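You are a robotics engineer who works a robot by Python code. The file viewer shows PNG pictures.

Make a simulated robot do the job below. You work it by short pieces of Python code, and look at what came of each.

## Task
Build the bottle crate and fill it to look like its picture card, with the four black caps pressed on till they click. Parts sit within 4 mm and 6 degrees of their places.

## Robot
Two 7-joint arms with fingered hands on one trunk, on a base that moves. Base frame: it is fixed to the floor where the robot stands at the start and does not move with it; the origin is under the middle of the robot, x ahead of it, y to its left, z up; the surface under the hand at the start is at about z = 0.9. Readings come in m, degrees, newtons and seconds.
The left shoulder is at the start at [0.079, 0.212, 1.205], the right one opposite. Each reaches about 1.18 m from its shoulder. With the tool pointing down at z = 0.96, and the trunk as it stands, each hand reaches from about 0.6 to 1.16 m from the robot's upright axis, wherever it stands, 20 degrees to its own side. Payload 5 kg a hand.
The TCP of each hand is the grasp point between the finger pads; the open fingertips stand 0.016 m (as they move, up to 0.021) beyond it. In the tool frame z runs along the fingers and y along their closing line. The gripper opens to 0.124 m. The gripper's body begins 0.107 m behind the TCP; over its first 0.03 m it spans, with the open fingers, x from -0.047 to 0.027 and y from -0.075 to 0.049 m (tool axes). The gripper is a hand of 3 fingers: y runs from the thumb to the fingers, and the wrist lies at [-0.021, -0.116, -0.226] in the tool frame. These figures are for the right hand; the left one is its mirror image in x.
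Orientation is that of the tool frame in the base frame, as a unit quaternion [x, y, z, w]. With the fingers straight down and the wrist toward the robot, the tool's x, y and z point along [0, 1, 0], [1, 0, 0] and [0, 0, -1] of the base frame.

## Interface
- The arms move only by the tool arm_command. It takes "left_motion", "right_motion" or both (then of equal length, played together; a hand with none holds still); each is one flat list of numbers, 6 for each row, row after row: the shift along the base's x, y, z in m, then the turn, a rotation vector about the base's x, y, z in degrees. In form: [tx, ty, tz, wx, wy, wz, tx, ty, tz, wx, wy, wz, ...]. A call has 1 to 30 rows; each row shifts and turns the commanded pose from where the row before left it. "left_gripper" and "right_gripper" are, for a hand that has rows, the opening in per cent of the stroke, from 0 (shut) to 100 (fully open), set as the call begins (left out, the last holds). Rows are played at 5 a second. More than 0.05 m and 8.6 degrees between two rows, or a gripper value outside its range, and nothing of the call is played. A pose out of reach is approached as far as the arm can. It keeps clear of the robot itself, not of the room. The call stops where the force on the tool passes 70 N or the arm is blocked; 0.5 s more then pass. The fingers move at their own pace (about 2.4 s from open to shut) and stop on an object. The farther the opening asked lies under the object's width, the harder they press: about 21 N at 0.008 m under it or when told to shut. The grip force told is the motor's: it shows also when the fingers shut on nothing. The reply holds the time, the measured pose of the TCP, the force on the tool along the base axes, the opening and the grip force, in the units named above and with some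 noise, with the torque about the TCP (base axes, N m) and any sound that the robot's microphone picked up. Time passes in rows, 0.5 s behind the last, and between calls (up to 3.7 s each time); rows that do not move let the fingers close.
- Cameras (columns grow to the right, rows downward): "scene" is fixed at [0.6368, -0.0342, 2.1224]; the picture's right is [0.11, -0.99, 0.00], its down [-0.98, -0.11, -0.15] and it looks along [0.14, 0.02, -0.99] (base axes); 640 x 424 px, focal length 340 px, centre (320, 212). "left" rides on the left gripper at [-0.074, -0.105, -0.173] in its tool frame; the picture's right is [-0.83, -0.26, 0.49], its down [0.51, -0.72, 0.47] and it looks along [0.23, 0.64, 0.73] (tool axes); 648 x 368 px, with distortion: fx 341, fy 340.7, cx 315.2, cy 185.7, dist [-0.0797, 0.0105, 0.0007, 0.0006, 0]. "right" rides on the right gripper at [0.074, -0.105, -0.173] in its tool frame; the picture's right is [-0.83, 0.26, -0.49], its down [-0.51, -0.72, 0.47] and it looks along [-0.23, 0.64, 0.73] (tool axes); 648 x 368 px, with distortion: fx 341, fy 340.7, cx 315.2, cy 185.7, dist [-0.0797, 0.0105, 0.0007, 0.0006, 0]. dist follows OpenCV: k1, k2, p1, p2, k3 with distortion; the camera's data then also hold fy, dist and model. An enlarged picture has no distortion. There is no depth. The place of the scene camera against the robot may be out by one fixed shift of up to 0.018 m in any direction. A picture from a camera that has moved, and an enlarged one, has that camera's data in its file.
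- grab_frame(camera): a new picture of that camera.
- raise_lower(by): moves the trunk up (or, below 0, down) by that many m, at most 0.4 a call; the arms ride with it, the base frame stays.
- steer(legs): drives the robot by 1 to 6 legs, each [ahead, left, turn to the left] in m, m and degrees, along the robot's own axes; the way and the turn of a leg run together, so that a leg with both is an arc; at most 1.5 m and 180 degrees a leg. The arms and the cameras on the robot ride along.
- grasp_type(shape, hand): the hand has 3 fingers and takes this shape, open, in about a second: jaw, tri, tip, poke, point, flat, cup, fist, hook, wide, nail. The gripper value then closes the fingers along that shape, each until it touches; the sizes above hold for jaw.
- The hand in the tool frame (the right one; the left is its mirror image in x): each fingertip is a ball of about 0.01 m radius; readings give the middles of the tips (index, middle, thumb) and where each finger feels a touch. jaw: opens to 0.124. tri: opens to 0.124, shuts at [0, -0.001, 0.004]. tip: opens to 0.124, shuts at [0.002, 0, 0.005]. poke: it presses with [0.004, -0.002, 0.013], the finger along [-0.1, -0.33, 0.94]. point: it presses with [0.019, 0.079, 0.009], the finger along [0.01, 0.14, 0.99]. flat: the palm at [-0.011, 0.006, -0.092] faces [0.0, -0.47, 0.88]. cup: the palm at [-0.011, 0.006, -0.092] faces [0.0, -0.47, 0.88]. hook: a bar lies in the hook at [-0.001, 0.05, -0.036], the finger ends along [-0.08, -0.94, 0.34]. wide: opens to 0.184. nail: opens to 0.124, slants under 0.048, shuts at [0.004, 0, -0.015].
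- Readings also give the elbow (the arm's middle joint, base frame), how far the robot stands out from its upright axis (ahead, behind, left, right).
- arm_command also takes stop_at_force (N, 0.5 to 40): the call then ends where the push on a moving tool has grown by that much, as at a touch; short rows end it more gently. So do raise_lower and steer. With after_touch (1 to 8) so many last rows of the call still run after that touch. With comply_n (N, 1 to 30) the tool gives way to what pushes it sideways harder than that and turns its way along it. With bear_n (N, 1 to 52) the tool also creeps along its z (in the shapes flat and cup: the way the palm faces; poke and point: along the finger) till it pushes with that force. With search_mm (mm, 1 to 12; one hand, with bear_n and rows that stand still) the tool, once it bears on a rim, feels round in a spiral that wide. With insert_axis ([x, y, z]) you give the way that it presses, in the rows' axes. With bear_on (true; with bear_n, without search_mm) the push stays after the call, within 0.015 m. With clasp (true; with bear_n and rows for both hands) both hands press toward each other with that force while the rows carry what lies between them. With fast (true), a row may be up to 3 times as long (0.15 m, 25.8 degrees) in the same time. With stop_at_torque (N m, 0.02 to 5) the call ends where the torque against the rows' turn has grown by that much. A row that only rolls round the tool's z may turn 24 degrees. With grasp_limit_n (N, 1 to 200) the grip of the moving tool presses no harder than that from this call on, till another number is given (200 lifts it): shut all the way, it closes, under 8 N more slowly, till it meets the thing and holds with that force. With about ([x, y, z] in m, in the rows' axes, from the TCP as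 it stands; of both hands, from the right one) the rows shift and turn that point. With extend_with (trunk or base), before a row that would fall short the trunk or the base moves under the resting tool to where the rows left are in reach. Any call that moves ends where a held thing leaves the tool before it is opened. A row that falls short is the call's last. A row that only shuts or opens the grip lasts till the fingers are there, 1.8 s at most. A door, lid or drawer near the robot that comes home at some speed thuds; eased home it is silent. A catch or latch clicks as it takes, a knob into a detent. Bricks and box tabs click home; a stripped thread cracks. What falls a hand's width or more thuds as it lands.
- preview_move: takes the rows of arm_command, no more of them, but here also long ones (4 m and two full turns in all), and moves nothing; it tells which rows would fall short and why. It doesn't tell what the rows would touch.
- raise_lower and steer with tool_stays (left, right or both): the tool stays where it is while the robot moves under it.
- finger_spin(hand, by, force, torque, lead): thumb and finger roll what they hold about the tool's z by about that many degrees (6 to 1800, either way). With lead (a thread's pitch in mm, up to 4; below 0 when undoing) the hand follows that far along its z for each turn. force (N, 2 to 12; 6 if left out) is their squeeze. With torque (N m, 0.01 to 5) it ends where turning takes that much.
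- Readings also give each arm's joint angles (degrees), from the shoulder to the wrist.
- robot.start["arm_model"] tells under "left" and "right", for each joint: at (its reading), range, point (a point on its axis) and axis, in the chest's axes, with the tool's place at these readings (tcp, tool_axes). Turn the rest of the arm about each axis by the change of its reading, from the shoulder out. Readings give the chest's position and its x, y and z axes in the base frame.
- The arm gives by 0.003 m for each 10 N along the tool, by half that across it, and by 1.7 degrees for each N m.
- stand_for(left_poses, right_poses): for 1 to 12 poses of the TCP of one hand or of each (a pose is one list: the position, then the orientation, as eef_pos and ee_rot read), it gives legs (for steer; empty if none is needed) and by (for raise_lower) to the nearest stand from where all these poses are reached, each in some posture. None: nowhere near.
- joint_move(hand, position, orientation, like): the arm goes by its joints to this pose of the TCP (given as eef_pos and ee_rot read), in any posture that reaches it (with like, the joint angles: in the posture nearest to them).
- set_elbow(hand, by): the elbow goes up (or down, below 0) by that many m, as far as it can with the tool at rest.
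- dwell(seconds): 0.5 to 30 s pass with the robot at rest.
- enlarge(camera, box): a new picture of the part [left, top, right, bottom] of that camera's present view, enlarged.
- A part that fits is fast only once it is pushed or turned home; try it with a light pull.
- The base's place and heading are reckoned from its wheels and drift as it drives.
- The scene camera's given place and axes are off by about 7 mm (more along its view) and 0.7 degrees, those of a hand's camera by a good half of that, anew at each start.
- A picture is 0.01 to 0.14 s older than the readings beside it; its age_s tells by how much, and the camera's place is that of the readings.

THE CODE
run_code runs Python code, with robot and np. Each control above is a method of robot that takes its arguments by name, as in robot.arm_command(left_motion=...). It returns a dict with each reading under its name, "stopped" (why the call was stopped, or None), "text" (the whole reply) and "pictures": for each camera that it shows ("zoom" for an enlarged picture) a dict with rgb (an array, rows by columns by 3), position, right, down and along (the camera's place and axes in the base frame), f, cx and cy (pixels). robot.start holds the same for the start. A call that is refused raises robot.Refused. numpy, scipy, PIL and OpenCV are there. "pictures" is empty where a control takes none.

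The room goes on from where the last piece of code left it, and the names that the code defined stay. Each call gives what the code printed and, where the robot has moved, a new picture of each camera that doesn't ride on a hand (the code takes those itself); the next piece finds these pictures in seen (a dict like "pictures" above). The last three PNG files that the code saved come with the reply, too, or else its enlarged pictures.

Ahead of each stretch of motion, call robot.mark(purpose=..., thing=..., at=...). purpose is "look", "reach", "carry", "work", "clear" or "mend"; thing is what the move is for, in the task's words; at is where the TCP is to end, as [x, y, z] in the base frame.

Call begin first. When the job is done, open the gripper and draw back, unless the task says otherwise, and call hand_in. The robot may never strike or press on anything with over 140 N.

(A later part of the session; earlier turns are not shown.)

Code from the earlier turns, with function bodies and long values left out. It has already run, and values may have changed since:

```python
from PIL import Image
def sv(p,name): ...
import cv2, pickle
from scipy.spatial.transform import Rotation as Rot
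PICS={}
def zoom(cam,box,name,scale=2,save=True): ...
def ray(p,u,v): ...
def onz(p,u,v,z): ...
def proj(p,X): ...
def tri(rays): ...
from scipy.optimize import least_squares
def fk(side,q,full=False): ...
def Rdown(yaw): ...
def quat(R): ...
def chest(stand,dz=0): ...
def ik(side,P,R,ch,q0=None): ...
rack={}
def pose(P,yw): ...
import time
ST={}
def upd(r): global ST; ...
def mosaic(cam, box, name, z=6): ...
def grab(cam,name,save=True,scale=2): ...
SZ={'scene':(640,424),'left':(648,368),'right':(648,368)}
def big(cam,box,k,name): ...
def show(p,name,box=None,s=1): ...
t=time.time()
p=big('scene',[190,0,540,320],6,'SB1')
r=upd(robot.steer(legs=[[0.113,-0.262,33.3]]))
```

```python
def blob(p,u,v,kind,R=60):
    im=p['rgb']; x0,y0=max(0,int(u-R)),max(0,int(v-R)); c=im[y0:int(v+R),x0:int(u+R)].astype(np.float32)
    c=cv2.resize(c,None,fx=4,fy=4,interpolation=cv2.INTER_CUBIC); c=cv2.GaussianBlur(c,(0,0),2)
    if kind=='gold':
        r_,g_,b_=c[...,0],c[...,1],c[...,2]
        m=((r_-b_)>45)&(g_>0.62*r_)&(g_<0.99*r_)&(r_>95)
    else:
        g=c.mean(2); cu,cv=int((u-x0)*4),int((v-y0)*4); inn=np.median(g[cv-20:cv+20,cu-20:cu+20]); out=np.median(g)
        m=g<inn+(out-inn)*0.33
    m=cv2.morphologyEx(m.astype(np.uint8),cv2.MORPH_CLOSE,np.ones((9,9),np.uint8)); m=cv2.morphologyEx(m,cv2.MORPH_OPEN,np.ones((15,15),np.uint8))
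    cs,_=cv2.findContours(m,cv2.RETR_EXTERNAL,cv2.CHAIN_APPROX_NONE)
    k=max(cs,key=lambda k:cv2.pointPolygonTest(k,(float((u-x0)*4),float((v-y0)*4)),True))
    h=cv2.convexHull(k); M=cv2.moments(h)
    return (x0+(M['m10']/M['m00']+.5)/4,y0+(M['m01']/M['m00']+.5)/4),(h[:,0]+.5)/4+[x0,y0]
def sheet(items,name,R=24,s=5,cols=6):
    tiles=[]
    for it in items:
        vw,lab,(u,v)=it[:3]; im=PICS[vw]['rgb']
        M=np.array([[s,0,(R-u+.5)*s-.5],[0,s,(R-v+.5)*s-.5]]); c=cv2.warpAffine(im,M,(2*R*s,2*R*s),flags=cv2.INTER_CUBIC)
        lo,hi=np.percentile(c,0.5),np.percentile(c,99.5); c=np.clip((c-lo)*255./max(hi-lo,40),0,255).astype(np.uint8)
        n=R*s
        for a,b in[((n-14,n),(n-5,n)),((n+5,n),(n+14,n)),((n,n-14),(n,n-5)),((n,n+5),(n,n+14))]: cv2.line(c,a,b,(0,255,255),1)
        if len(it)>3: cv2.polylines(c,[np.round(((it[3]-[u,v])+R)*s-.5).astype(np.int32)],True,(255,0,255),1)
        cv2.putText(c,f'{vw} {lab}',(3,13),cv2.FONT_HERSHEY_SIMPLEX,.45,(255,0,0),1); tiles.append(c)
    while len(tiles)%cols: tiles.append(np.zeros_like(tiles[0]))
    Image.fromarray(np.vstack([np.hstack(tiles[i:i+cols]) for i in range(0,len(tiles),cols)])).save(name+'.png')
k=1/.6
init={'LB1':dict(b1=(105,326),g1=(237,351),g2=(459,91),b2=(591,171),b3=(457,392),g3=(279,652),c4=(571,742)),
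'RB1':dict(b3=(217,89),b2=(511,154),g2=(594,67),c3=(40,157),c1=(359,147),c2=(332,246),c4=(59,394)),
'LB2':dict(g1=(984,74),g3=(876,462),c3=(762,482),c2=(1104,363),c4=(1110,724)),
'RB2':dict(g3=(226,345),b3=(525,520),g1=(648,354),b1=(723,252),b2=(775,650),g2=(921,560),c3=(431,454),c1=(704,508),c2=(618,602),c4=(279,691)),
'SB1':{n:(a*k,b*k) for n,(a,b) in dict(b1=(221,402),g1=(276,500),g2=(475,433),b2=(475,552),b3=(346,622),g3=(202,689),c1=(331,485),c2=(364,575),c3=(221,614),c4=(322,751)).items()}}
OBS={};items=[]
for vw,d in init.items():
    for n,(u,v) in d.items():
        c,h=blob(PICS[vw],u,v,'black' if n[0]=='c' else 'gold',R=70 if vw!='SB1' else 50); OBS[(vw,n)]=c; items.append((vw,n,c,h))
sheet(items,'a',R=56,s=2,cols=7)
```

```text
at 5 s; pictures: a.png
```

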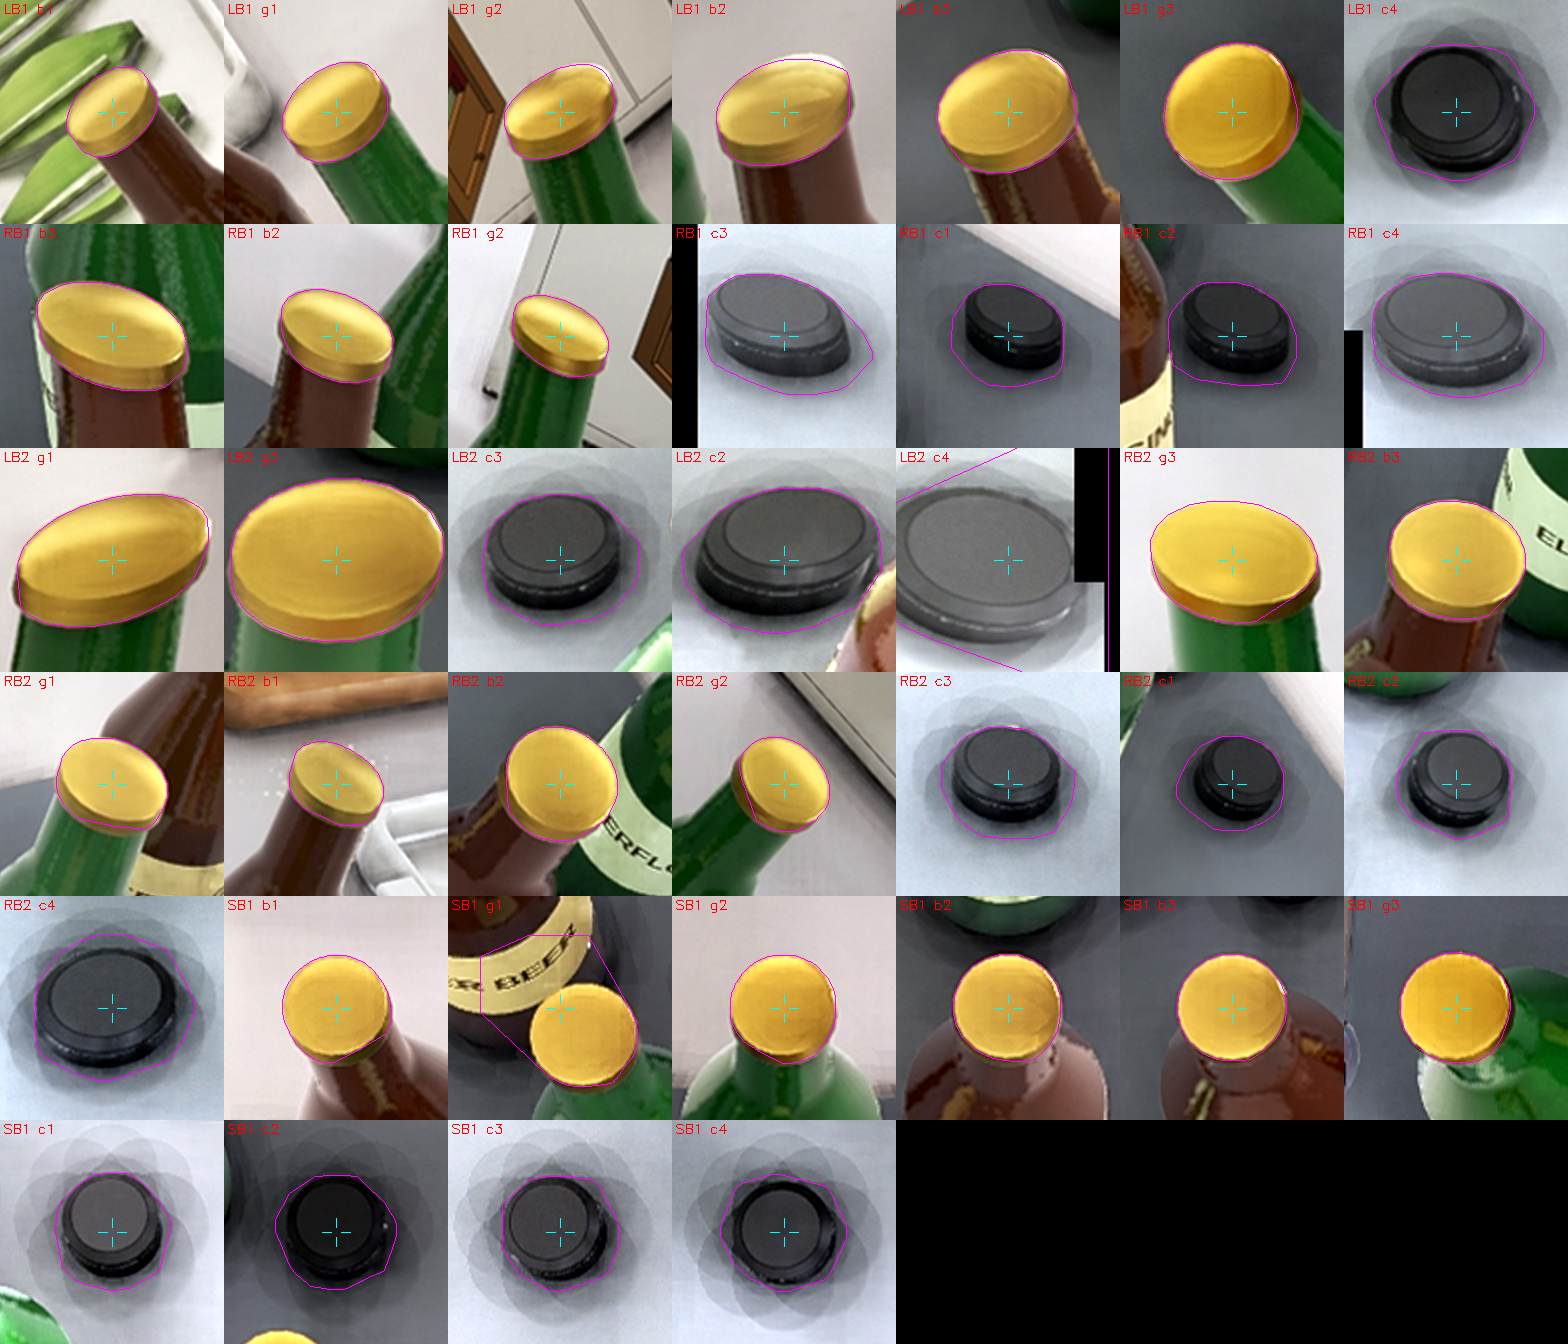

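```python
fix={('LB1','c4'):(-2.5,-7),('RB1','c3'):(-5.5,-13.5),('RB1','c1'):(2.5,-13.5),('RB1','c2'):(1,-12.5),('RB1','c4'):(-2.2,-11.2),('LB2','c3'):(-3,-12),('LB2','c2'):(3,-15),
('RB2','c3'):(-1.8,-11.8),('RB2','c1'):(4.2,-8.5),('RB2','c2'):(2,-8),('RB2','c4'):(-3,-7.2),('SB1','c1'):(-1,-8.8),('SB1','c2'):(-.5,-6.2),('SB1','c3'):(-5,-4.8),('SB1','c4'):(-1.5,-1.5),
('SB1','g1'):(12,14),('LB1','b2'):(0,-1),('RB2','g3'):(1,0),('RB2','g1'):(0,1),('RB2','b2'):(-1,0),('RB2','g2'):(-1.5,.5)}
for k_,d in fix.items(): OBS[k_]=(OBS[k_][0]+d[0],OBS[k_][1]+d[1])
del OBS[('LB2','c4')]
k=1/.6
cor={'LB1':dict(mNR=(1022,607),mNL=(346,964),kBL=(300,254),kML=(204,120),pFRo=(783,974),rFL=(909,70)),
'RB1':dict(mNR=(376,627),mFR=(645,284),mFL=(180,9),kBM=(783,207),kC=(843,69),kBR=(968,303),rFL=(855,449),rNL=(766,866),wl1=(814,783),wl2=(833,687),rl1=(864,586),rl2=(879,509),bl=(896,433)),
'LB2':dict(mFL=(652,268),mNL=(673,808)),
'RB2':dict(mNL=(42,484),mNR=(386,1071),mFR=(899,719),kBL=(928,499),kML=(1040,394)),
'SB1':{n:(a*k,b*k) for n,(a,b) in dict(mNR=(518,804),mNL=(163,786),mFL=(189,444),mFR=(534,460),kBL=(404,317),kML=(394,194),kBM=(595,303),kC=(600,181),kBR=(785,290),pFRo=(305,892),rFL=(737,511),rNL=(782,856),wl1=(794,809),wl2=(787,738),rl1=(780,665),rl2=(773,597),bl=(765,527)).items()}}
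items=[(vw,n,uv) for vw,d in cor.items() for n,uv in d.items()]
sheet(items,'a',R=16,s=6,cols=8)
```

```text
at 5 s; pictures: a.png
```

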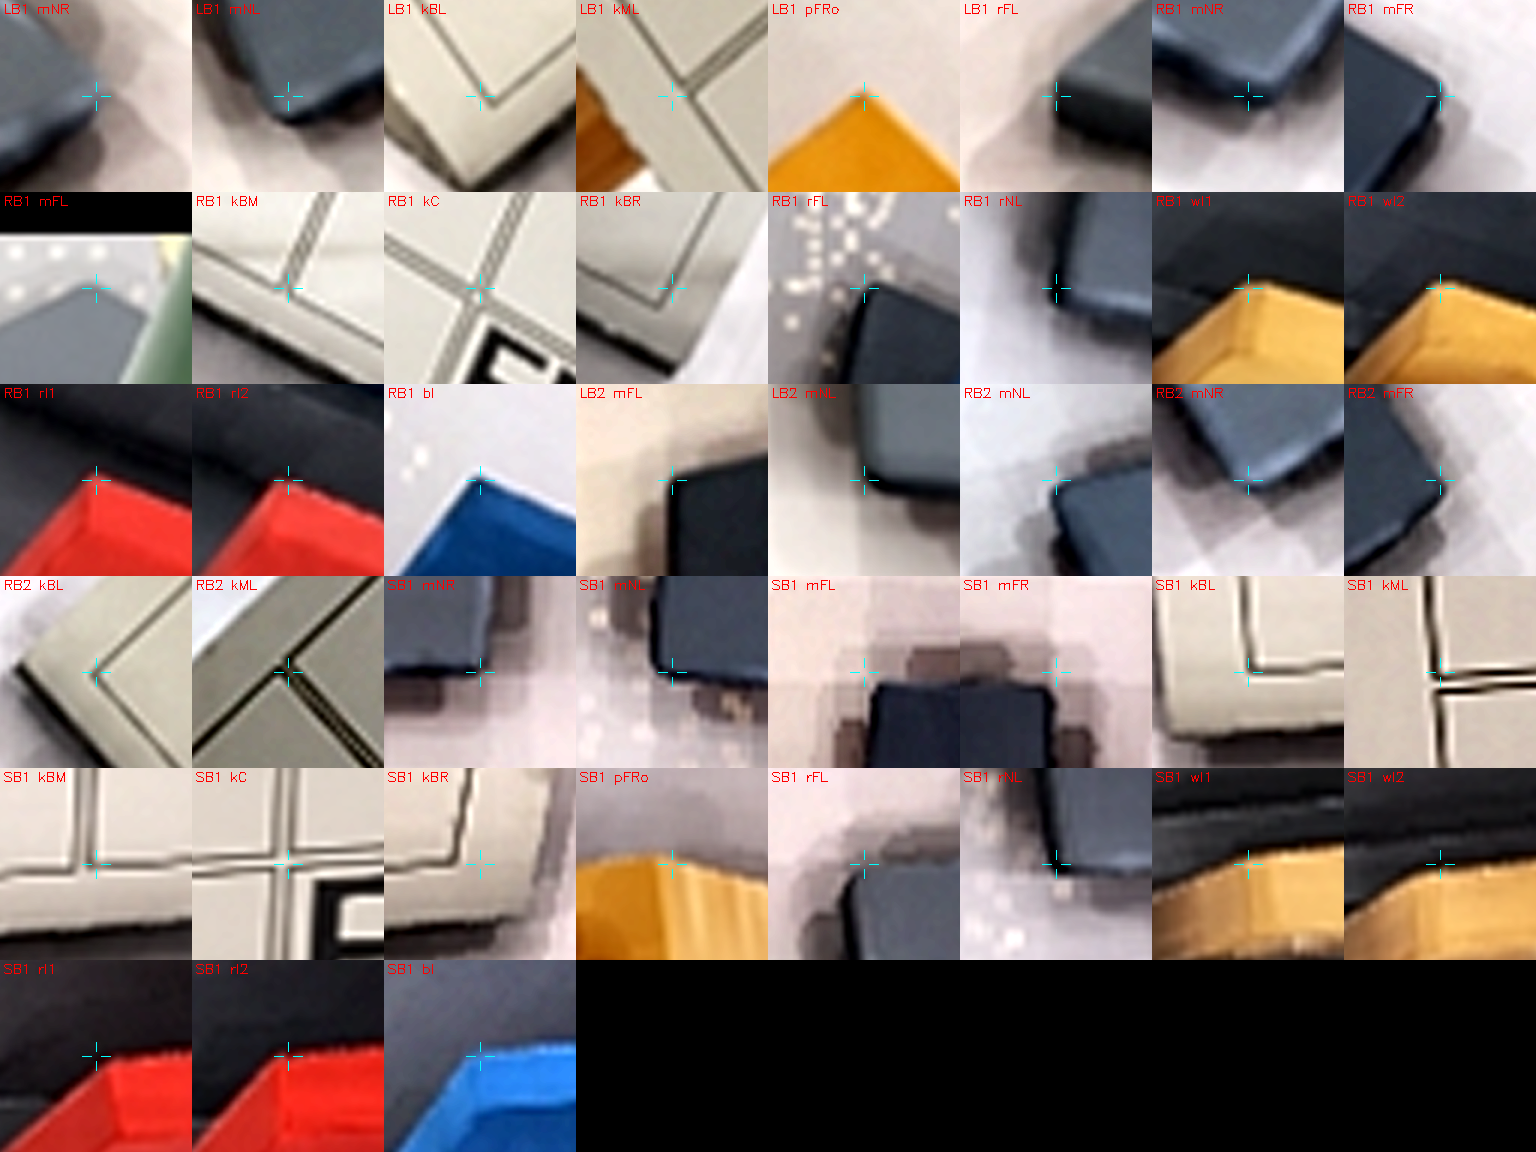

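```python
cf={'LB1':dict(mNL=(0,2),kBL=(2,1.3),kML=(2.5,-1),pFRo=(.3,-.7)),
'RB1':dict(mNR=(3,-1.5),mFR=(0,-1),mFL=(0,-.5),kBM=(-.3,1),kC=(-.8,.7),kBR=(-1.7,2.8),rFL=(1.3,-1),rNL=(1,1),wl1=(.8,-1),wl2=(0,-1),rl1=(0,-1),rl2=(-.3,-.3),bl=(0,-1)),
'LB2':dict(mNL=(1,0)),'RB2':dict(mNL=(0,1.5),mNR=(-.5,.5),mFR=(0,.5),kBL=(-.5,.2),kML=(-.3,-.5)),
'SB1':dict(mNR=(0,-1),mNL=(-1.5,-1.5),mFL=(2.3,2),mFR=(-1.5,2),kBL=(.7,0),kML=(-.5,2),kBM=(-2.5,1),kC=(-.7,0),kBR=(-4.3,-.5),pFRo=(-2.3,-1.7),rFL=(-2,.5),rNL=(0,1),wl1=(0,-1),wl2=(-2,.5),rl1=(2,1),rl2=(-1,0),bl=(-1.5,-1))}
for vw,d in cor.items():
    for n,uv in d.items():
        e=cf[vw].get(n,(0,0)); OBS[(vw,n)]=(uv[0]+e[0],uv[1]+e[1])
CAL={'scene':np.zeros(6),'left':np.zeros(6),'right':np.zeros(6)}   # shift and turn in the camera's own axes
PRE={'LB1','RB1'}
def cal(p,c=None,noise=None,pre=None):
    c=CAL[p['cam']] if c is None else c
    A=np.array([p['right'],p['down'],p['along']]).T; U,_,V=np.linalg.svd(A);A=U@V
    o=np.array(p['position'])+A@c[:3]; A=A@Rot.from_rotvec(c[3:]).as_matrix()
    if noise is not None: o=o+noise[:3]; A=Rot.from_rotvec(noise[3:]).as_matrix()@A
    if pre is not None:
        Rz=Rot.from_rotvec([0,0,pre[2]]).as_matrix(); o=Rz@o+[pre[0],pre[1],0]; A=Rz@A
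    q=dict(p); q.update(position=o,right=A[:,0],down=A[:,1],along=A[:,2]); return q
def BA(extra=None,verbose=True):
    global PTS,VN,PREO
    views=sorted({v for v,n in OBS}); names=sorted({n for v,n in OBS}); names=[n for n in names if sum(1 for v,m in OBS if m==n)>1]
    hv=[v for v in views if PICS[v]['cam']!='scene']
    X0=np.array([tri([ray(cal(PICS[v]),*OBS[(v,n)]) for v in views if (v,n) in OBS])[0] for n in names])
    idx={v:[i for i,n in enumerate(names) if (v,n) in OBS] for v in views}
    uv={v:np.array([OBS[(v,names[i])] for i in idx[v]]) for v in views}
    sg={v:np.array([2. if names[i][0] in 'm' or names[i] in('rFL','rNL') else 1. for i in idx[v]]) for v in views}
    def un(x): return dict(scene=x[0:6],left=x[6:12],right=x[12:18]),x[18:21],{v:x[21+6*i:27+6*i] for i,v in enumerate(hv)},x[21+6*len(hv):].reshape(-1,3)
    def f(x,det=False):
        C,pre,N,X=un(x); R=[];D={}
        for v in views:
            q=cal(PICS[v],C[PICS[v]['cam']],N.get(v),pre if v in PRE else None)
            e=proj(q,X[idx[v]])-uv[v]; D[v]=e; R.append((e/sg[v][:,None]).ravel())
        R+=[C['scene']/([.012]*3+[.012]*3),C['left']/([.003]*3+[.006]*3),C['right']/([.003]*3+[.006]*3),pre/[.01,.01,.02]]
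        R+=[N[v]/([.0004]*3+[.0015]*3) for v in hv]
        P=dict(zip(names,X))
        for grp,s in[(['b1','b2','b3','g1','g2','g3'],.0004),(['c1','c2','c3','c4'],.0003),(['mNR','mNL','mFL','mFR'],.0006),(['wl1','wl2'],.0003),(['rl1','rl2'],.0003)]:
            z=np.array([P[n][2] for n in grp if n in P]); R.append((z-z.mean())/s)
        if extra: R.append(extra(C,P))
        return D if det else np.concatenate(R)
    x0=np.r_[CAL['scene'],CAL['left'],CAL['right'],np.zeros(3+6*len(hv)),X0.ravel()]
    s=least_squares(f,x0,x_scale=1e-3,loss='soft_l1',f_scale=2); C,pre,N,X=un(s.x)
    cov=np.linalg.inv(s.jac.T@s.jac); sd=np.sqrt(np.diag(cov))
    CAL.update({k:v.copy() for k,v in C.items()}); PTS=dict(zip(names,X)); VN=N; PREO=pre
    if verbose:
        for i,k in enumerate(C): print(k,(C[k][:3]*1e3).round(1),np.degrees(C[k][3:]).round(2),'+-',(sd[6*i:6*i+3]*1e3).round(1),np.degrees(sd[6*i+3:6*i+6]).round(2))
        print('pre',pre); D=f(s.x,True)
        for v in views: print(v,'rms',np.sqrt((D[v]**2).mean()).round(2),(N[v][:3]*1e3).round(1) if v in N else '',np.degrees(N[v][3:]).round(2) if v in N else '',[(names[i],e.round(1)) for i,e in zip(idx[v],D[v]) if np.abs(e).max()>2.2])
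        sp=sd[21+6*len(hv):].reshape(-1,3)
        if verbose>1:
            for n,x_,s_ in zip(names,X,sp): print(n,x_,(s_*1e3).round(1))
BA(verbose=2)
```

```text
scene [-12.6   2.7   3.7] [-0.5   0.04 -0.01] +- [3.5 4.2 7. ] [0.23 0.16 0.24]
left [-0.5 -1.9  1.3] [ 0.1  -0.   -0.36] +- [2.5 2.5 2.5] [0.17 0.18 0.21]
right [-0.2  2.3 -1.7] [ 0.03 -0.21  0.12] +- [2.6 2.6 2.3] [0.17 0.19 0.2 ]
pre [-0.0016  0.0033  0.0077]
LB1 rms 0.44 [-0.  0. -0.] [-0.01 -0.01  0.02] []
LB2 rms 0.64 [0.1 0.  0. ] [-0.01 -0.   -0.01] []
RB1 rms 0.45 [ 0. -0.  0.] [ 0.04  0.04 -0.02] []
RB2 rms 0.47 [-0. -0.  0.] [-0.   -0.04  0.03] []
SB1 rms 0.36   []
b1 [1.0666 0.2436 1.099 ] [5.1 3.4 4.6]
b2 [0.9557 0.0067 1.0991] [4.  2.8 4.6]
b3 [0.8822 0.1091 1.0991] [3.4 2.5 4.6]
bl [ 1.044  -0.2601  0.9979] [5.3 4.7 6. ]
c1 [1.065  0.1653 0.9332] [5.5 3.2 6.4]
c2 [0.9747 0.1209 0.9332] [4.5 2.9 6.4]
c3 [0.9179 0.2568 0.9331] [4.1 3.3 6.4]
c4 [0.7928 0.1387 0.9331] [3.1 2.6 6.4]
g1 [0.9833 0.183  1.0989] [4.3 2.9 4.6]
g2 [1.0633 0.0186 1.099 ] [5.  3.  4.6]
g3 [0.8104 0.2238 1.0991] [3.  2.8 4.6]
kBL [1.2547 0.1134 0.9229] [7.6 3.5 6.8]
kBM [ 1.2919 -0.0807  0.9222] [8.1 4.  7. ]
kBR [ 1.3286 -0.2746  0.9234] [8.6 5.5 7. ]
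kC [ 1.3545 -0.0684  1.0353] [8.5 4.1 5.7]
kML [1.319  0.1255 1.0338] [8.  3.7 5.6]
mFL [1.0943 0.316  0.9169] [6.  4.1 6.7]
mFR [ 1.1165 -0.0357  0.9169] [6.1 3.5 6.7]
mNL [0.7422 0.294  0.9169] [3.  3.4 6.7]
mNR [ 0.7639 -0.0579  0.9169] [3.  3.  6.7]
pFRo [0.6527 0.1251 1.0349] [2.5 2.4 6.1]
rFL [ 1.0862 -0.2474  0.9161] [6.1 4.8 7.1]
rNL [ 0.7403 -0.3211  0.9182] [3.8 5.3 9.3]
rl1 [ 0.9138 -0.2891  0.9873] [4.2 4.8 6. ]
rl2 [ 0.9793 -0.2755  0.9873] [4.7 4.7 6. ]
wl1 [ 0.7834 -0.3177  0.9624] [3.5 5.  6.5]
wl2 [ 0.8494 -0.3042  0.9623] [3.9 4.9 6.5]
at 5 s; pictures: none, as the robot has not moved
```

```python
def curchest(): 
    A=np.array(ST['chest axes']).T;U,_,V=np.linalg.svd(A); return np.array(ST['chest position']),U@V
def tool(side,st=None):
    st=ST if st is None else st
    return np.array(st[side+'_eef_pos']),Rot.from_quat(st[side+'_ee_rot']).as_matrix()
def mount(side):
    sx=1 if side=='right' else -1
    return sx
MT={}
for side,nm in(('left','LB1'),('right','RB1')):
    p=PICS[nm]; P,R=tool(side,p['st'])
    MT[side]=(R.T@(p['position']-P),R.T@np.array([p['right'],p['down'],p['along']]).T); print(MT[side])
T=np.array([0.555,0.215,1.03])
best=[]
for az in(-45,-55):
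  for el in(-30,-38):
    for dist in(0.42,0.48):
      d=np.array([np.cos(np.radians(el))*np.cos(np.radians(az)),np.cos(np.radians(el))*np.sin(np.radians(az)),np.sin(np.radians(el))])
      C=T-d*dist
      dt=MT['left'][1]@np.array([0.5,0.0,1]);dt/=np.linalg.norm(dt)
      R0=Rot.align_vectors([d,[0,0,-1]],[dt,[0,0,1]],weights=[1e4,1])[0]
      for roll in(-30,0,30,60):
        R=(Rot.from_rotvec(d*np.radians(roll))*R0).as_matrix(); P=C-R@MT['left'][0]
        q,e,mg=ik('left',P,R,curchest(),ST['left_joint angles'])
        c,A=curchest(); pts=fk('left',q,True)[2]@A.T+c
        print(az,el,dist,roll,'tcp',P.round(2),'z',R[:,2].round(2),'e',round(e),'mg',round(mg),q.round(),'elb',pts[3].round(2),'wr',pts[5].round(2))
```

```text
(array([-0.0738, -0.1045, -0.1741]), array([[-0.8297,  0.5076,  0.2321],
       [-0.2621, -0.7214,  0.6409],
       [ 0.4928,  0.471 ,  0.7317]]))
(array([ 0.0745, -0.1033, -0.1719]), array([[-0.8291, -0.5086, -0.2324],
       [ 0.2632, -0.7217,  0.6403],
       [-0.4933,  0.4696,  0.7322]]))
-45 -30 0.42 -30 tcp [0.45 0.44 1.09] z [ 0.22 -0.56 -0.8 ] e 0 mg 35 [ 28.  53.  12. 104. 105. -80. -11.] elb [-0.05  0.36  1.04] wr [0.29 0.58 1.23]
-45 -30 0.42 0 tcp [0.48 0.44 1.13] z [ 0.36 -0.36 -0.86] e 0 mg 32 [ 37.  48.  11. 104. 107. -83. -36.] elb [0.01 0.37 1.03] wr [0.31 0.58 1.26]
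-45 -30 0.42 30 tcp [0.5  0.42 1.18] z [ 0.56 -0.22 -0.8 ] e 0 mg 37 [ 39.  64.  -1. 107. 126. -69. -69.] elb [-0.05  0.41  1.12] wr [0.33 0.56 1.3 ]
-45 -30 0.42 60 tcp [0.49 0.38 1.22] z [ 0.75 -0.15 -0.65] e 0 mg 18 [  43.   79.  -14.  112.  146.  -61. -107.] elb [-0.1   0.42  1.23] wr [0.32 0.53 1.33]
-45 -30 0.48 -30 tcp [0.41 0.48 1.12] z [ 0.22 -0.56 -0.8 ] e 0 mg 33 [ 27.  58.  15. 101. 111. -82. -14.] elb [-0.07  0.37  1.08] wr [0.25 0.62 1.26]
-45 -30 0.48 0 tcp [0.44 0.48 1.16] z [ 0.36 -0.36 -0.86] e 0 mg 30 [ 37.  54.  14. 100. 112. -85. -38.] elb [-0.02  0.38  1.06] wr [0.28 0.61 1.29]
-45 -30 0.48 30 tcp [0.46 0.45 1.21] z [ 0.56 -0.22 -0.8 ] e 0 mg 31 [ 41.  55.  12. 103. 119. -84. -63.] elb [-0.01  0.39  1.07] wr [0.29 0.59 1.33]
-45 -30 0.48 60 tcp [0.45 0.41 1.25] z [ 0.75 -0.15 -0.65] e 0 mg 10 [  35.   85.   -5.  108.  154.  -65. -112.] elb [-0.13  0.42  1.28] wr [0.28 0.56 1.36]
-45 -38 0.42 -30 tcp [0.45 0.43 1.12] z [ 0.13 -0.48 -0.87] e 0 mg 34 [ 34.  58.   7. 108. 102. -81.  -5.] elb [-0.05  0.39  1.08] wr [0.31 0.56 1.29]
-45 -38 0.42 0 tcp [0.49 0.43 1.16] z [ 0.28 -0.28 -0.92] e 0 mg 29 [ 44.  50.   6. 107. 101. -86. -30.] elb [0.03 0.39 1.05] wr [0.34 0.55 1.32]
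-45 -38 0.42 30 tcp [0.51 0.4  1.2 ] z [ 0.48 -0.13 -0.87] e 0 mg 35 [ 51.  67. -12. 109. 121. -69. -62.] elb [-0.03  0.43  1.17] wr [0.36 0.53 1.35]
-45 -38 0.42 60 tcp [0.51 0.36 1.24] z [ 0.68 -0.09 -0.73] e 0 mg 30 [ 51.  63.  -6. 114. 123. -75. -84.] elb [-0.01  0.43  1.14] wr [0.35 0.49 1.38]
-45 -38 0.48 -30 tcp [0.42 0.47 1.15] z [ 0.13 -0.48 -0.87] e 0 mg 30 [ 35.  61.  11. 104. 106. -85.  -7.] elb [-0.06  0.4   1.11] wr [0.28 0.59 1.32]
-45 -38 0.48 0 tcp [0.46 0.46 1.19] z [ 0.28 -0.28 -0.92] e 0 mg 27 [ 45.  55.   8. 103. 107. -88. -31.] elb [0.   0.41 1.09] wr [0.31 0.59 1.36]
-45 -38 0.48 30 tcp [0.48 0.43 1.24] z [ 0.48 -0.13 -0.87] e 0 mg 37 [ 50.  66.  -3. 105. 122. -78. -61.] elb [-0.03  0.43  1.16] wr [0.32 0.56 1.39]
-45 -38 0.48 60 tcp [0.48 0.39 1.27] z [ 0.68 -0.09 -0.73] e 0 mg 29 [ 55.  75. -12. 110. 135. -72. -92.] elb [-0.07  0.43  1.22] wr [0.32 0.53 1.42]
-55 -30 0.42 -30 tcp [0.49 0.45 1.09] z [ 0.12 -0.59 -0.8 ] e 0 mg 28 [ 43.  51.   0.  94. 108. -87. -19.] elb [0.02 0.39 1.05] wr [0.35 0.62 1.23]
-55 -30 0.42 0 tcp [0.52 0.45 1.13] z [ 0.3  -0.42 -0.86] e 0 mg 28 [ 49.  50.  -2.  94. 113. -87. -44.] elb [0.05 0.4  1.06] wr [0.38 0.61 1.26]
-55 -30 0.42 30 tcp [0.53 0.42 1.18] z [ 0.51 -0.31 -0.8 ] e 0 mg 31 [ 57.  63. -20.  97. 133. -75. -77.] elb [0.   0.43 1.15] wr [0.39 0.59 1.3 ]
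-55 -30 0.42 60 tcp [0.52 0.39 1.22] z [ 0.71 -0.28 -0.65] e 0 mg 26 [  55.   65.  -17.  102.  138.  -78. -103.] elb [-0.01  0.43  1.16] wr [0.38 0.56 1.33]
-55 -30 0.48 -30 tcp [0.46 0.5  1.12] z [ 0.12 -0.59 -0.8 ] e 0 mg 21 [ 46.  52.   4.  89. 108. -94. -20.] elb [0.02 0.4  1.07] wr [0.32 0.66 1.26]
-55 -30 0.48 0 tcp [0.49 0.49 1.16] z [ 0.3  -0.42 -0.86] e 0 mg 19 [ 52.  47.   4.  89. 110. -96. -44.] elb [0.07 0.4  1.06] wr [0.35 0.66 1.29]
-55 -30 0.48 30 tcp [0.5  0.47 1.21] z [ 0.51 -0.31 -0.8 ] e 0 mg 31 [ 57.  63. -15.  92. 133. -83. -77.] elb [0.   0.44 1.15] wr [0.36 0.64 1.33]
-55 -30 0.48 60 tcp [0.49 0.43 1.25] z [ 0.71 -0.28 -0.65] e 0 mg 22 [  58.   68.  -17.   97.  142.  -83. -105.] elb [-0.02  0.44  1.19] wr [0.35 0.61 1.36]
-55 -38 0.42 -30 tcp [0.49 0.45 1.12] z [ 0.05 -0.49 -0.87] e 0 mg 24 [ 48.  52.  -2.  98. 102. -91. -13.] elb [0.04 0.4  1.07] wr [0.37 0.59 1.29]
-55 -38 0.42 0 tcp [0.53 0.44 1.16] z [ 0.22 -0.32 -0.92] e 0 mg 28 [ 55.  52.  -8.  97. 108. -87. -39.] elb [0.06 0.42 1.09] wr [0.4  0.58 1.32]
-55 -38 0.42 30 tcp [0.54 0.4  1.2 ] z [ 0.45 -0.21 -0.87] e 0 mg 35 [ 62.  59. -19. 100. 122. -80. -67.] elb [0.04 0.44 1.15] wr [0.41 0.56 1.35]
-55 -38 0.42 60 tcp [0.54 0.36 1.24] z [ 0.65 -0.2  -0.73] e 0 mg 32 [ 62.  59. -17. 105. 128. -83. -92.] elb [0.04 0.44 1.15] wr [0.4  0.52 1.38]
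-55 -38 0.48 -30 tcp [0.46 0.48 1.15] z [ 0.05 -0.49 -0.87] e 0 mg 19 [ 52.  54.  -0.  93. 104. -96. -15.] elb [0.03 0.42 1.09] wr [0.35 0.63 1.32]
-55 -38 0.48 0 tcp [0.5  0.47 1.19] z [ 0.22 -0.32 -0.92] e 0 mg 18 [ 58.  49.  -0.  93. 106. -97. -38.] elb [0.09 0.42 1.09] wr [0.37 0.62 1.36]
-55 -38 0.48 30 tcp [0.52 0.44 1.24] z [ 0.45 -0.21 -0.87] e 0 mg 31 [ 66.  63. -21.  95. 127. -84. -69.] elb [0.03 0.45 1.18] wr [0.39 0.6  1.39]
-55 -38 0.48 60 tcp [0.51 0.4  1.27] z [ 0.65 -0.2  -0.73] e 0 mg 28 [ 70.  67. -25. 101. 136. -83. -97.] elb [0.   0.45 1.21] wr [0.38 0.56 1.42]
at 5 s; pictures: none, as the robot has not moved
```

```python
from scipy.spatial.transform import Slerp
CMD={s:tool(s) for s in('left','right')}
def dense(P0,R0,wps,blend=0.04):
    Ps=[np.array(P0,float)]+[np.array(w[0],float) for w in wps]; Rs=[R0]+[w[1] for w in wps]
    L=[max(np.linalg.norm(Ps[i+1]-Ps[i]),1e-6) for i in range(len(wps))]
    sl=Slerp(np.arange(len(Ps)),Rot.from_matrix(np.array(Rs)))
    def lin(s):
        i=min(int(s),len(wps)-1); return Ps[i]+(Ps[i+1]-Ps[i])*(s-i)
    S=np.linspace(0,len(wps),200*len(wps)+1); X=np.array([lin(s) for s in S])
    for i in range(1,len(wps)):
        b=blend[i-1] if np.ndim(blend) else blend
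        a0=min(b/L[i-1],.5 if i>1 else .9); a1=min(b/L[i],.5 if i<len(wps)-1 else .9)
        m=(S>=i-a0)&(S<=i+a1); t=np.where(S[m]<i,.5*(S[m]-i+a0)/max(a0,1e-9),.5+.5*(S[m]-i)/max(a1,1e-9))[:,None]
        X[m]=(1-t)**2*lin(i-a0)+2*t*(1-t)*Ps[i]+t**2*lin(i+a1)
    return X,sl(S)
def plan(side,wps,v=0.044,w=7.8,n=None,blend=0.04,ease=True):
    P0,R0=CMD[side]; X,Q=dense(P0,R0,wps,blend)
    c=np.r_[0,np.cumsum(np.maximum(np.linalg.norm(np.diff(X,axis=0),axis=1)/v,np.degrees((Q[1:]*Q[:-1].inv()).magnitude())/w)+1e-9)]
    tot=c[-1]
    if n is None: n=int(np.ceil(tot+(1.6 if ease and tot>1.5 else 0)))
    n=max(n,1); wt=np.ones(n)
    if ease and n>=5: wt[[0,-1]]=.4; wt[[1,-2]]=.8
    elif ease and n>=3: wt[[0,-1]]=.5
    k=np.interp(np.r_[0,np.cumsum(wt)]/wt.sum()*tot,c,np.arange(len(c)))
    Xs=np.array([np.interp(k,np.arange(len(c)),X[:,j]) for j in range(3)]).T; Qs=Slerp(np.arange(len(c)),Q)(np.clip(k,0,len(c)-1))
    return np.c_[np.diff(Xs,axis=0),np.degrees((Qs[1:]*Qs[:-1].inv()).as_rotvec())]
def apply(side,rows):
    P,R=CMD[side]
    for r_ in rows: P=P+r_[:3]; R=Rot.from_rotvec(np.radians(r_[3:])).as_matrix()@R
    CMD[side]=(P,R)
def yawof(R): return np.degrees(np.arctan2(R[1,1],R[0,1]))
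def brief(r,side='right'):
    P,R=tool(side); Pc,Rc=CMD[side]
    ex_=[l for l in r['text'].split('\n') if not l.startswith(('left_','right_','trunk','robot x','stands','chest','t:'))]
    print(side,'t',r['t'],'pos',P,'err mm',((P-Pc)*1e3).round(1),'roterr',np.degrees(Rot.from_matrix(R@Rc.T).as_rotvec()).round(2),'F',r[side+'_force'],'T',r[side+'_torque'],'w',r[side+'_width'],'g',r[side+'_grip_force'],'stopped',r['stopped'],ex_)
def run(right=None,left=None,rg=None,lg=None,quiet=False,**kw):
    a={}
    if right is not None and left is not None:
        n=max(len(right),len(left)); right=np.vstack([right,np.zeros((n-len(right),6))]); left=np.vstack([left,np.zeros((n-len(left),6))])
    if right is not None: a['right_motion']=[float(x) for x in np.ravel(right)]
    if left is not None: a['left_motion']=[float(x) for x in np.ravel(left)]
    if rg is not None: a['right_gripper']=float(rg)
    if lg is not None: a['left_gripper']=float(lg)
    r=upd(robot.arm_command(**a,**kw))
    for side,rows in(('right',right),('left',left)):
        if rows is None: continue
        apply(side,np.reshape(rows,(-1,6)))
        if r['stopped'] or kw.get('bear_n') or kw.get('comply_n'): CMD[side]=(tool(side)[0],CMD[side][1] if not kw.get('comply_n') else tool(side)[1])
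        if not quiet: brief(r,side)
    return r
def prev(right=None,left=None):
    a={}
    if right is not None: a['right_motion']=[float(x) for x in np.ravel(right)]
    if left is not None: a['left_motion']=[float(x) for x in np.ravel(left)]
    print(robot.preview_move(**a)['text'])
for n in('r1','r2','base','bott'): PICS[n]['cam']='scene'
p1,p2=cal(PICS['r1']),cal(PICS['r2'])
RK={'wl1':(p2,(158,596),(741,534),.9623),'wl2':(p2,(133,387),(708,330),.9623),'ws1':(p2,(839,556),(1212,518),.9623),'ws2':(p2,(808,376),(1180,336),.9623),
  'rl1':(p1,(162,701),(751,644),.9873),'rl2':(p1,(134,499),(718,442),.9873),'rs1':(p1,(854,713),(1233,676),.9873),'rs2':(p1,(823,533),(1199,496),.9873),
  'bl':(p1,(109,288),(704,230),.998),'bs1':(p1,(797,351),(1184,314),.998),'bs2':(p1,(765,176),(1151,139),.998)}
for nm,(p,a,b,z) in RK.items():
    A=onz(p,a[0]/2,a[1]/2,z);B=onz(p,b[0]/2,b[1]/2,z); rack[nm]=(A+B)/2
    print(nm,rack[nm],round(np.linalg.norm(A-B),4),round(np.degrees(np.arctan2(*(A-B)[[1,0]]))-90,2))
az,el,dist=-50,-30,.46
d=np.array([np.cos(np.radians(el))*np.cos(np.radians(az)),np.cos(np.radians(el))*np.sin(np.radians(az)),np.sin(np.radians(el))])
RL=Rot.align_vectors([d,[0,0,-1]],[dt,[0,0,1]],weights=[1e4,1])[0].as_matrix(); PL=T-d*dist-RL@MT['left'][0]; print(PL)
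RY=12.1
rr=plan('right',[(rack['wl1']+[0,0,.16],Rdown(RY)),(rack['wl1']+[0,0,.07],Rdown(RY))],blend=.07); lr=plan('left',[(PL,RL)],n=len(rr))
print(len(rr),np.abs(lr).max(0)); prev(rr,lr)
```

```text
wl1 [ 0.7987 -0.4107  0.9623] 0.1889 12.49
wl2 [ 0.8646 -0.3971  0.9623] 0.1876 12.13
ws1 [ 0.8284 -0.5938  0.9623] 0.1212 12.23
ws2 [ 0.8862 -0.5812  0.9623] 0.1218 12.59
rl1 [ 0.9301 -0.3822  0.9873] 0.1895 12.04
rl2 [ 0.9952 -0.3681  0.9873] 0.1894 12.14
rs1 [ 0.9438 -0.5685  0.9873] 0.1222 12.07
rs2 [ 1.0017 -0.5555  0.9873] 0.1221 12.16
bl [ 1.0608 -0.354   0.998 ] 0.1928 12.18
bs1 [ 1.0574 -0.5413  0.998 ] 0.1253 12.04
bs2 [ 1.1146 -0.5282  0.998 ] 0.1258 12.1
[0.4773 0.4705 1.1487]
13 [0.0141 0.0088 0.0087 0.8514 2.7182 5.4706]
every row is in reach
left fingertips at the last pose, as now bent (base frame): [[0.53, 0.432, 1.181], [0.544, 0.452, 1.175], [0.423, 0.497, 1.111]]
right fingertips at the last pose, as now bent (base frame): [[0.867, -0.387, 1.029], [0.873, -0.412, 1.028], [0.729, -0.426, 1.03]]
at 5 s; pictures: scene
```

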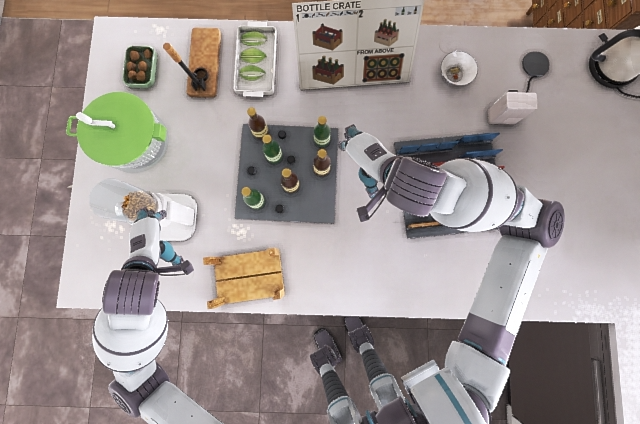

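```python
robot.mark(purpose='reach',thing='long wooden side panel',at=[float(x) for x in rack['wl1']+[0,0,.07]])
r=run(rr,lr,rg=30,lg=40)
print(r['right_fingertips'],r['right_joint angles'],r['right_elbow'],r['chest position'])
big('left',[300,0,648,368],3,'LB3');big('right',[0,0,400,368],3,'RB3')
show(PICS['LB3'],'a');show(PICS['RB3'],'b')
```

```text
right t 7.9 pos [ 0.7994 -0.4113  1.032 ] err mm [ 0.7 -0.6 -0.3] roterr [ 0.41 -0.04  0.08] F [0.5, -0.4, -1.1] T [0.01, -0.02, -0.04] w 0.0379 g 0.1 stopped None ["left joints allow a turn about the tool's z of: [130.0, -210.0]", "right joints allow a turn about the tool's z of: [20.0, -30.0]"]
left t 7.9 pos [0.4804 0.4687 1.1498] err mm [ 3.1 -1.8  1.1] roterr [ 0.12 -0.38  0.27] F [-0.5, -0.1, -0.6] T [0.01, 0.01, 0.01] w 0.0506 g 0.1 stopped None ["left joints allow a turn about the tool's z of: [130.0, -210.0]", "right joints allow a turn about the tool's z of: [20.0, -30.0]"]
[[0.0077, 0.0284, 0.0048], [-0.0147, 0.0283, 0.0057], [0.0, -0.0287, 0.0035]] [76.4, 115.2, -75.8, 141.6, -131.5, 50.1, -109.7] [0.4712, -0.8081, 1.4136] [0.204, -0.1937, 1.32]
at 8 s; pictures: scene, a.png, b.png
```

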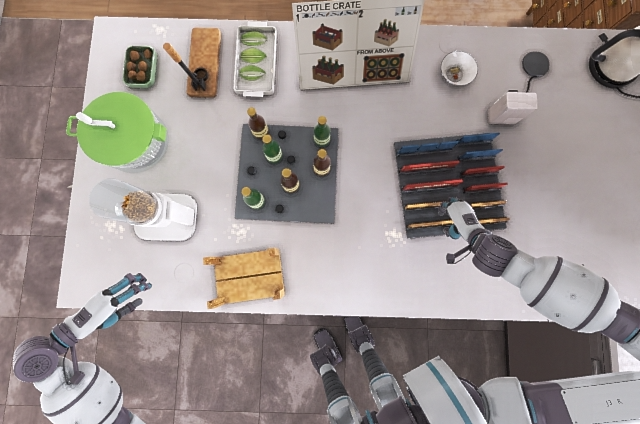

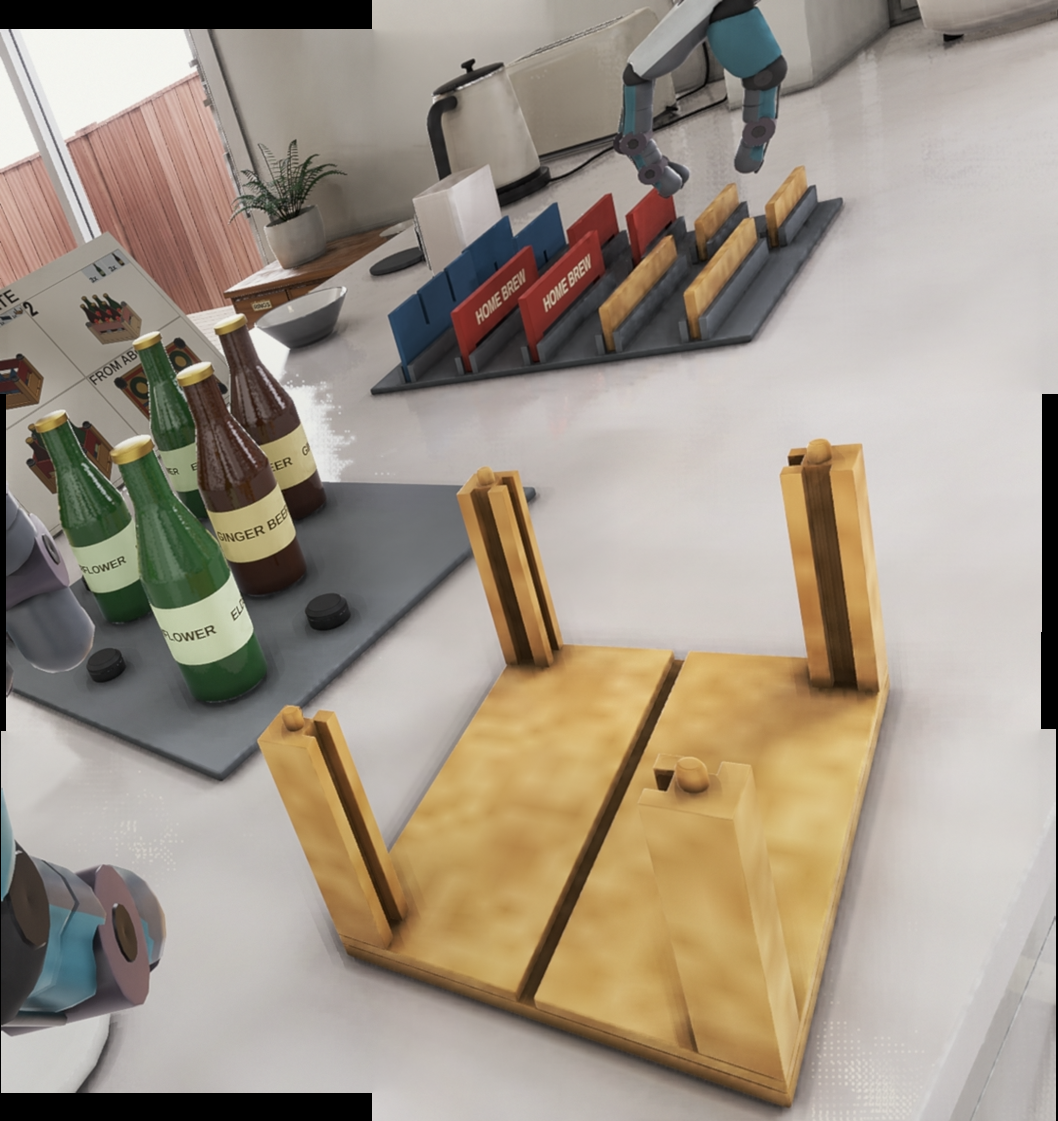

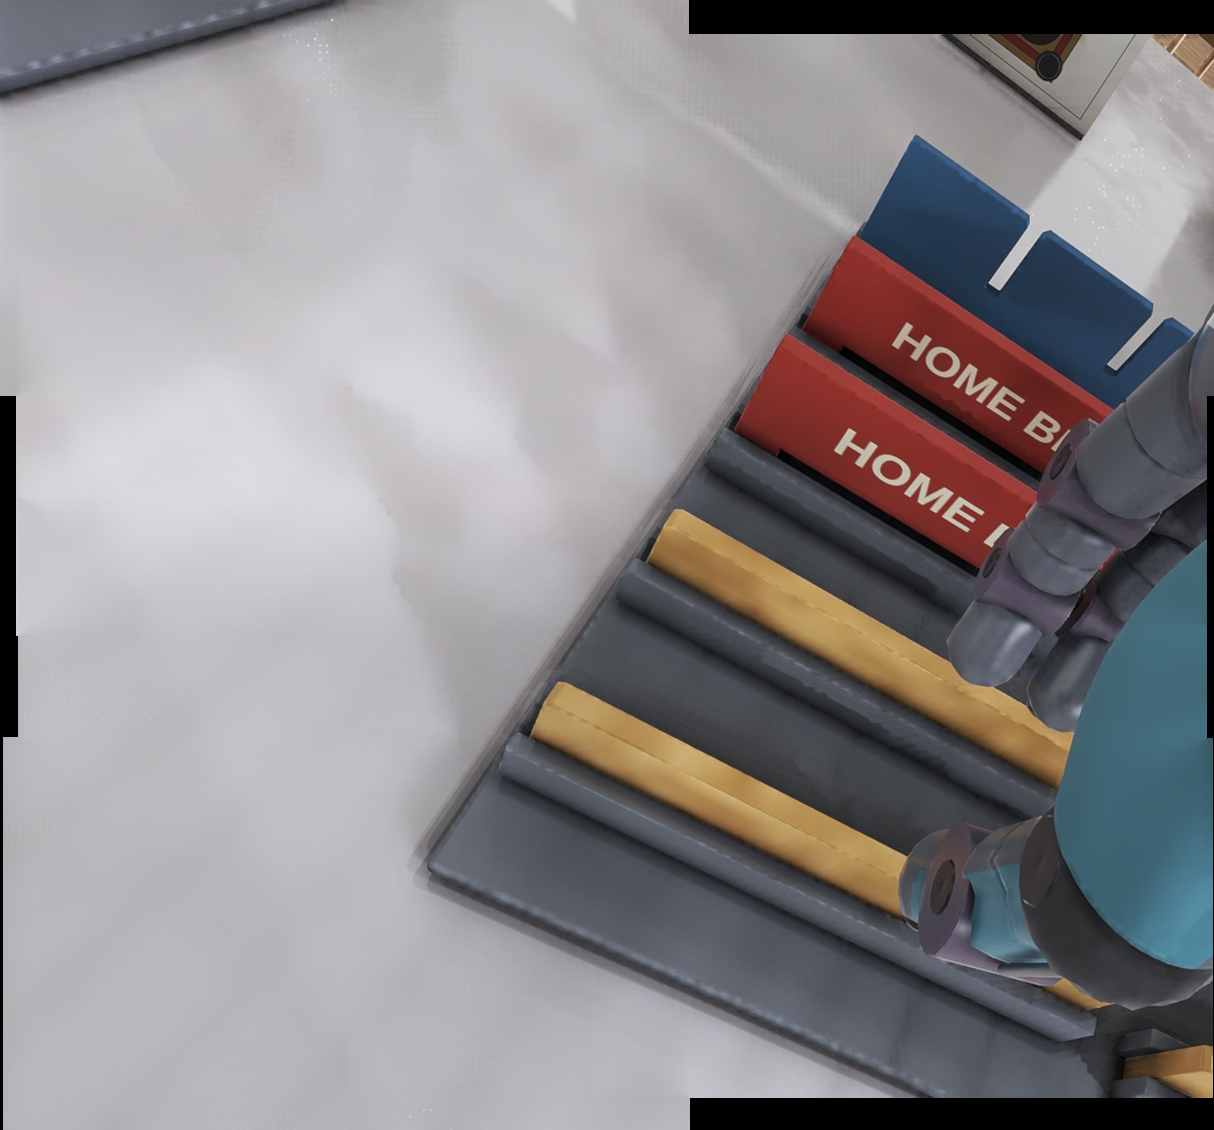

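```python
big('left',[380,135,600,365],6,'LC3'); big('left',[415,0,590,135],6,'LR3')
show(PICS['LC3'],'a');show(PICS['LR3'],'b',s=1.3)
print(PICS['LC3']['rgb'].shape,PICS['LR3']['rgb'].shape,PICS['LC3']['f'])
```

```text
(1377, 1342, 3) (806, 1060, 3) 1877.9399999999998
at 8 s; pictures: a.png, b.png
```

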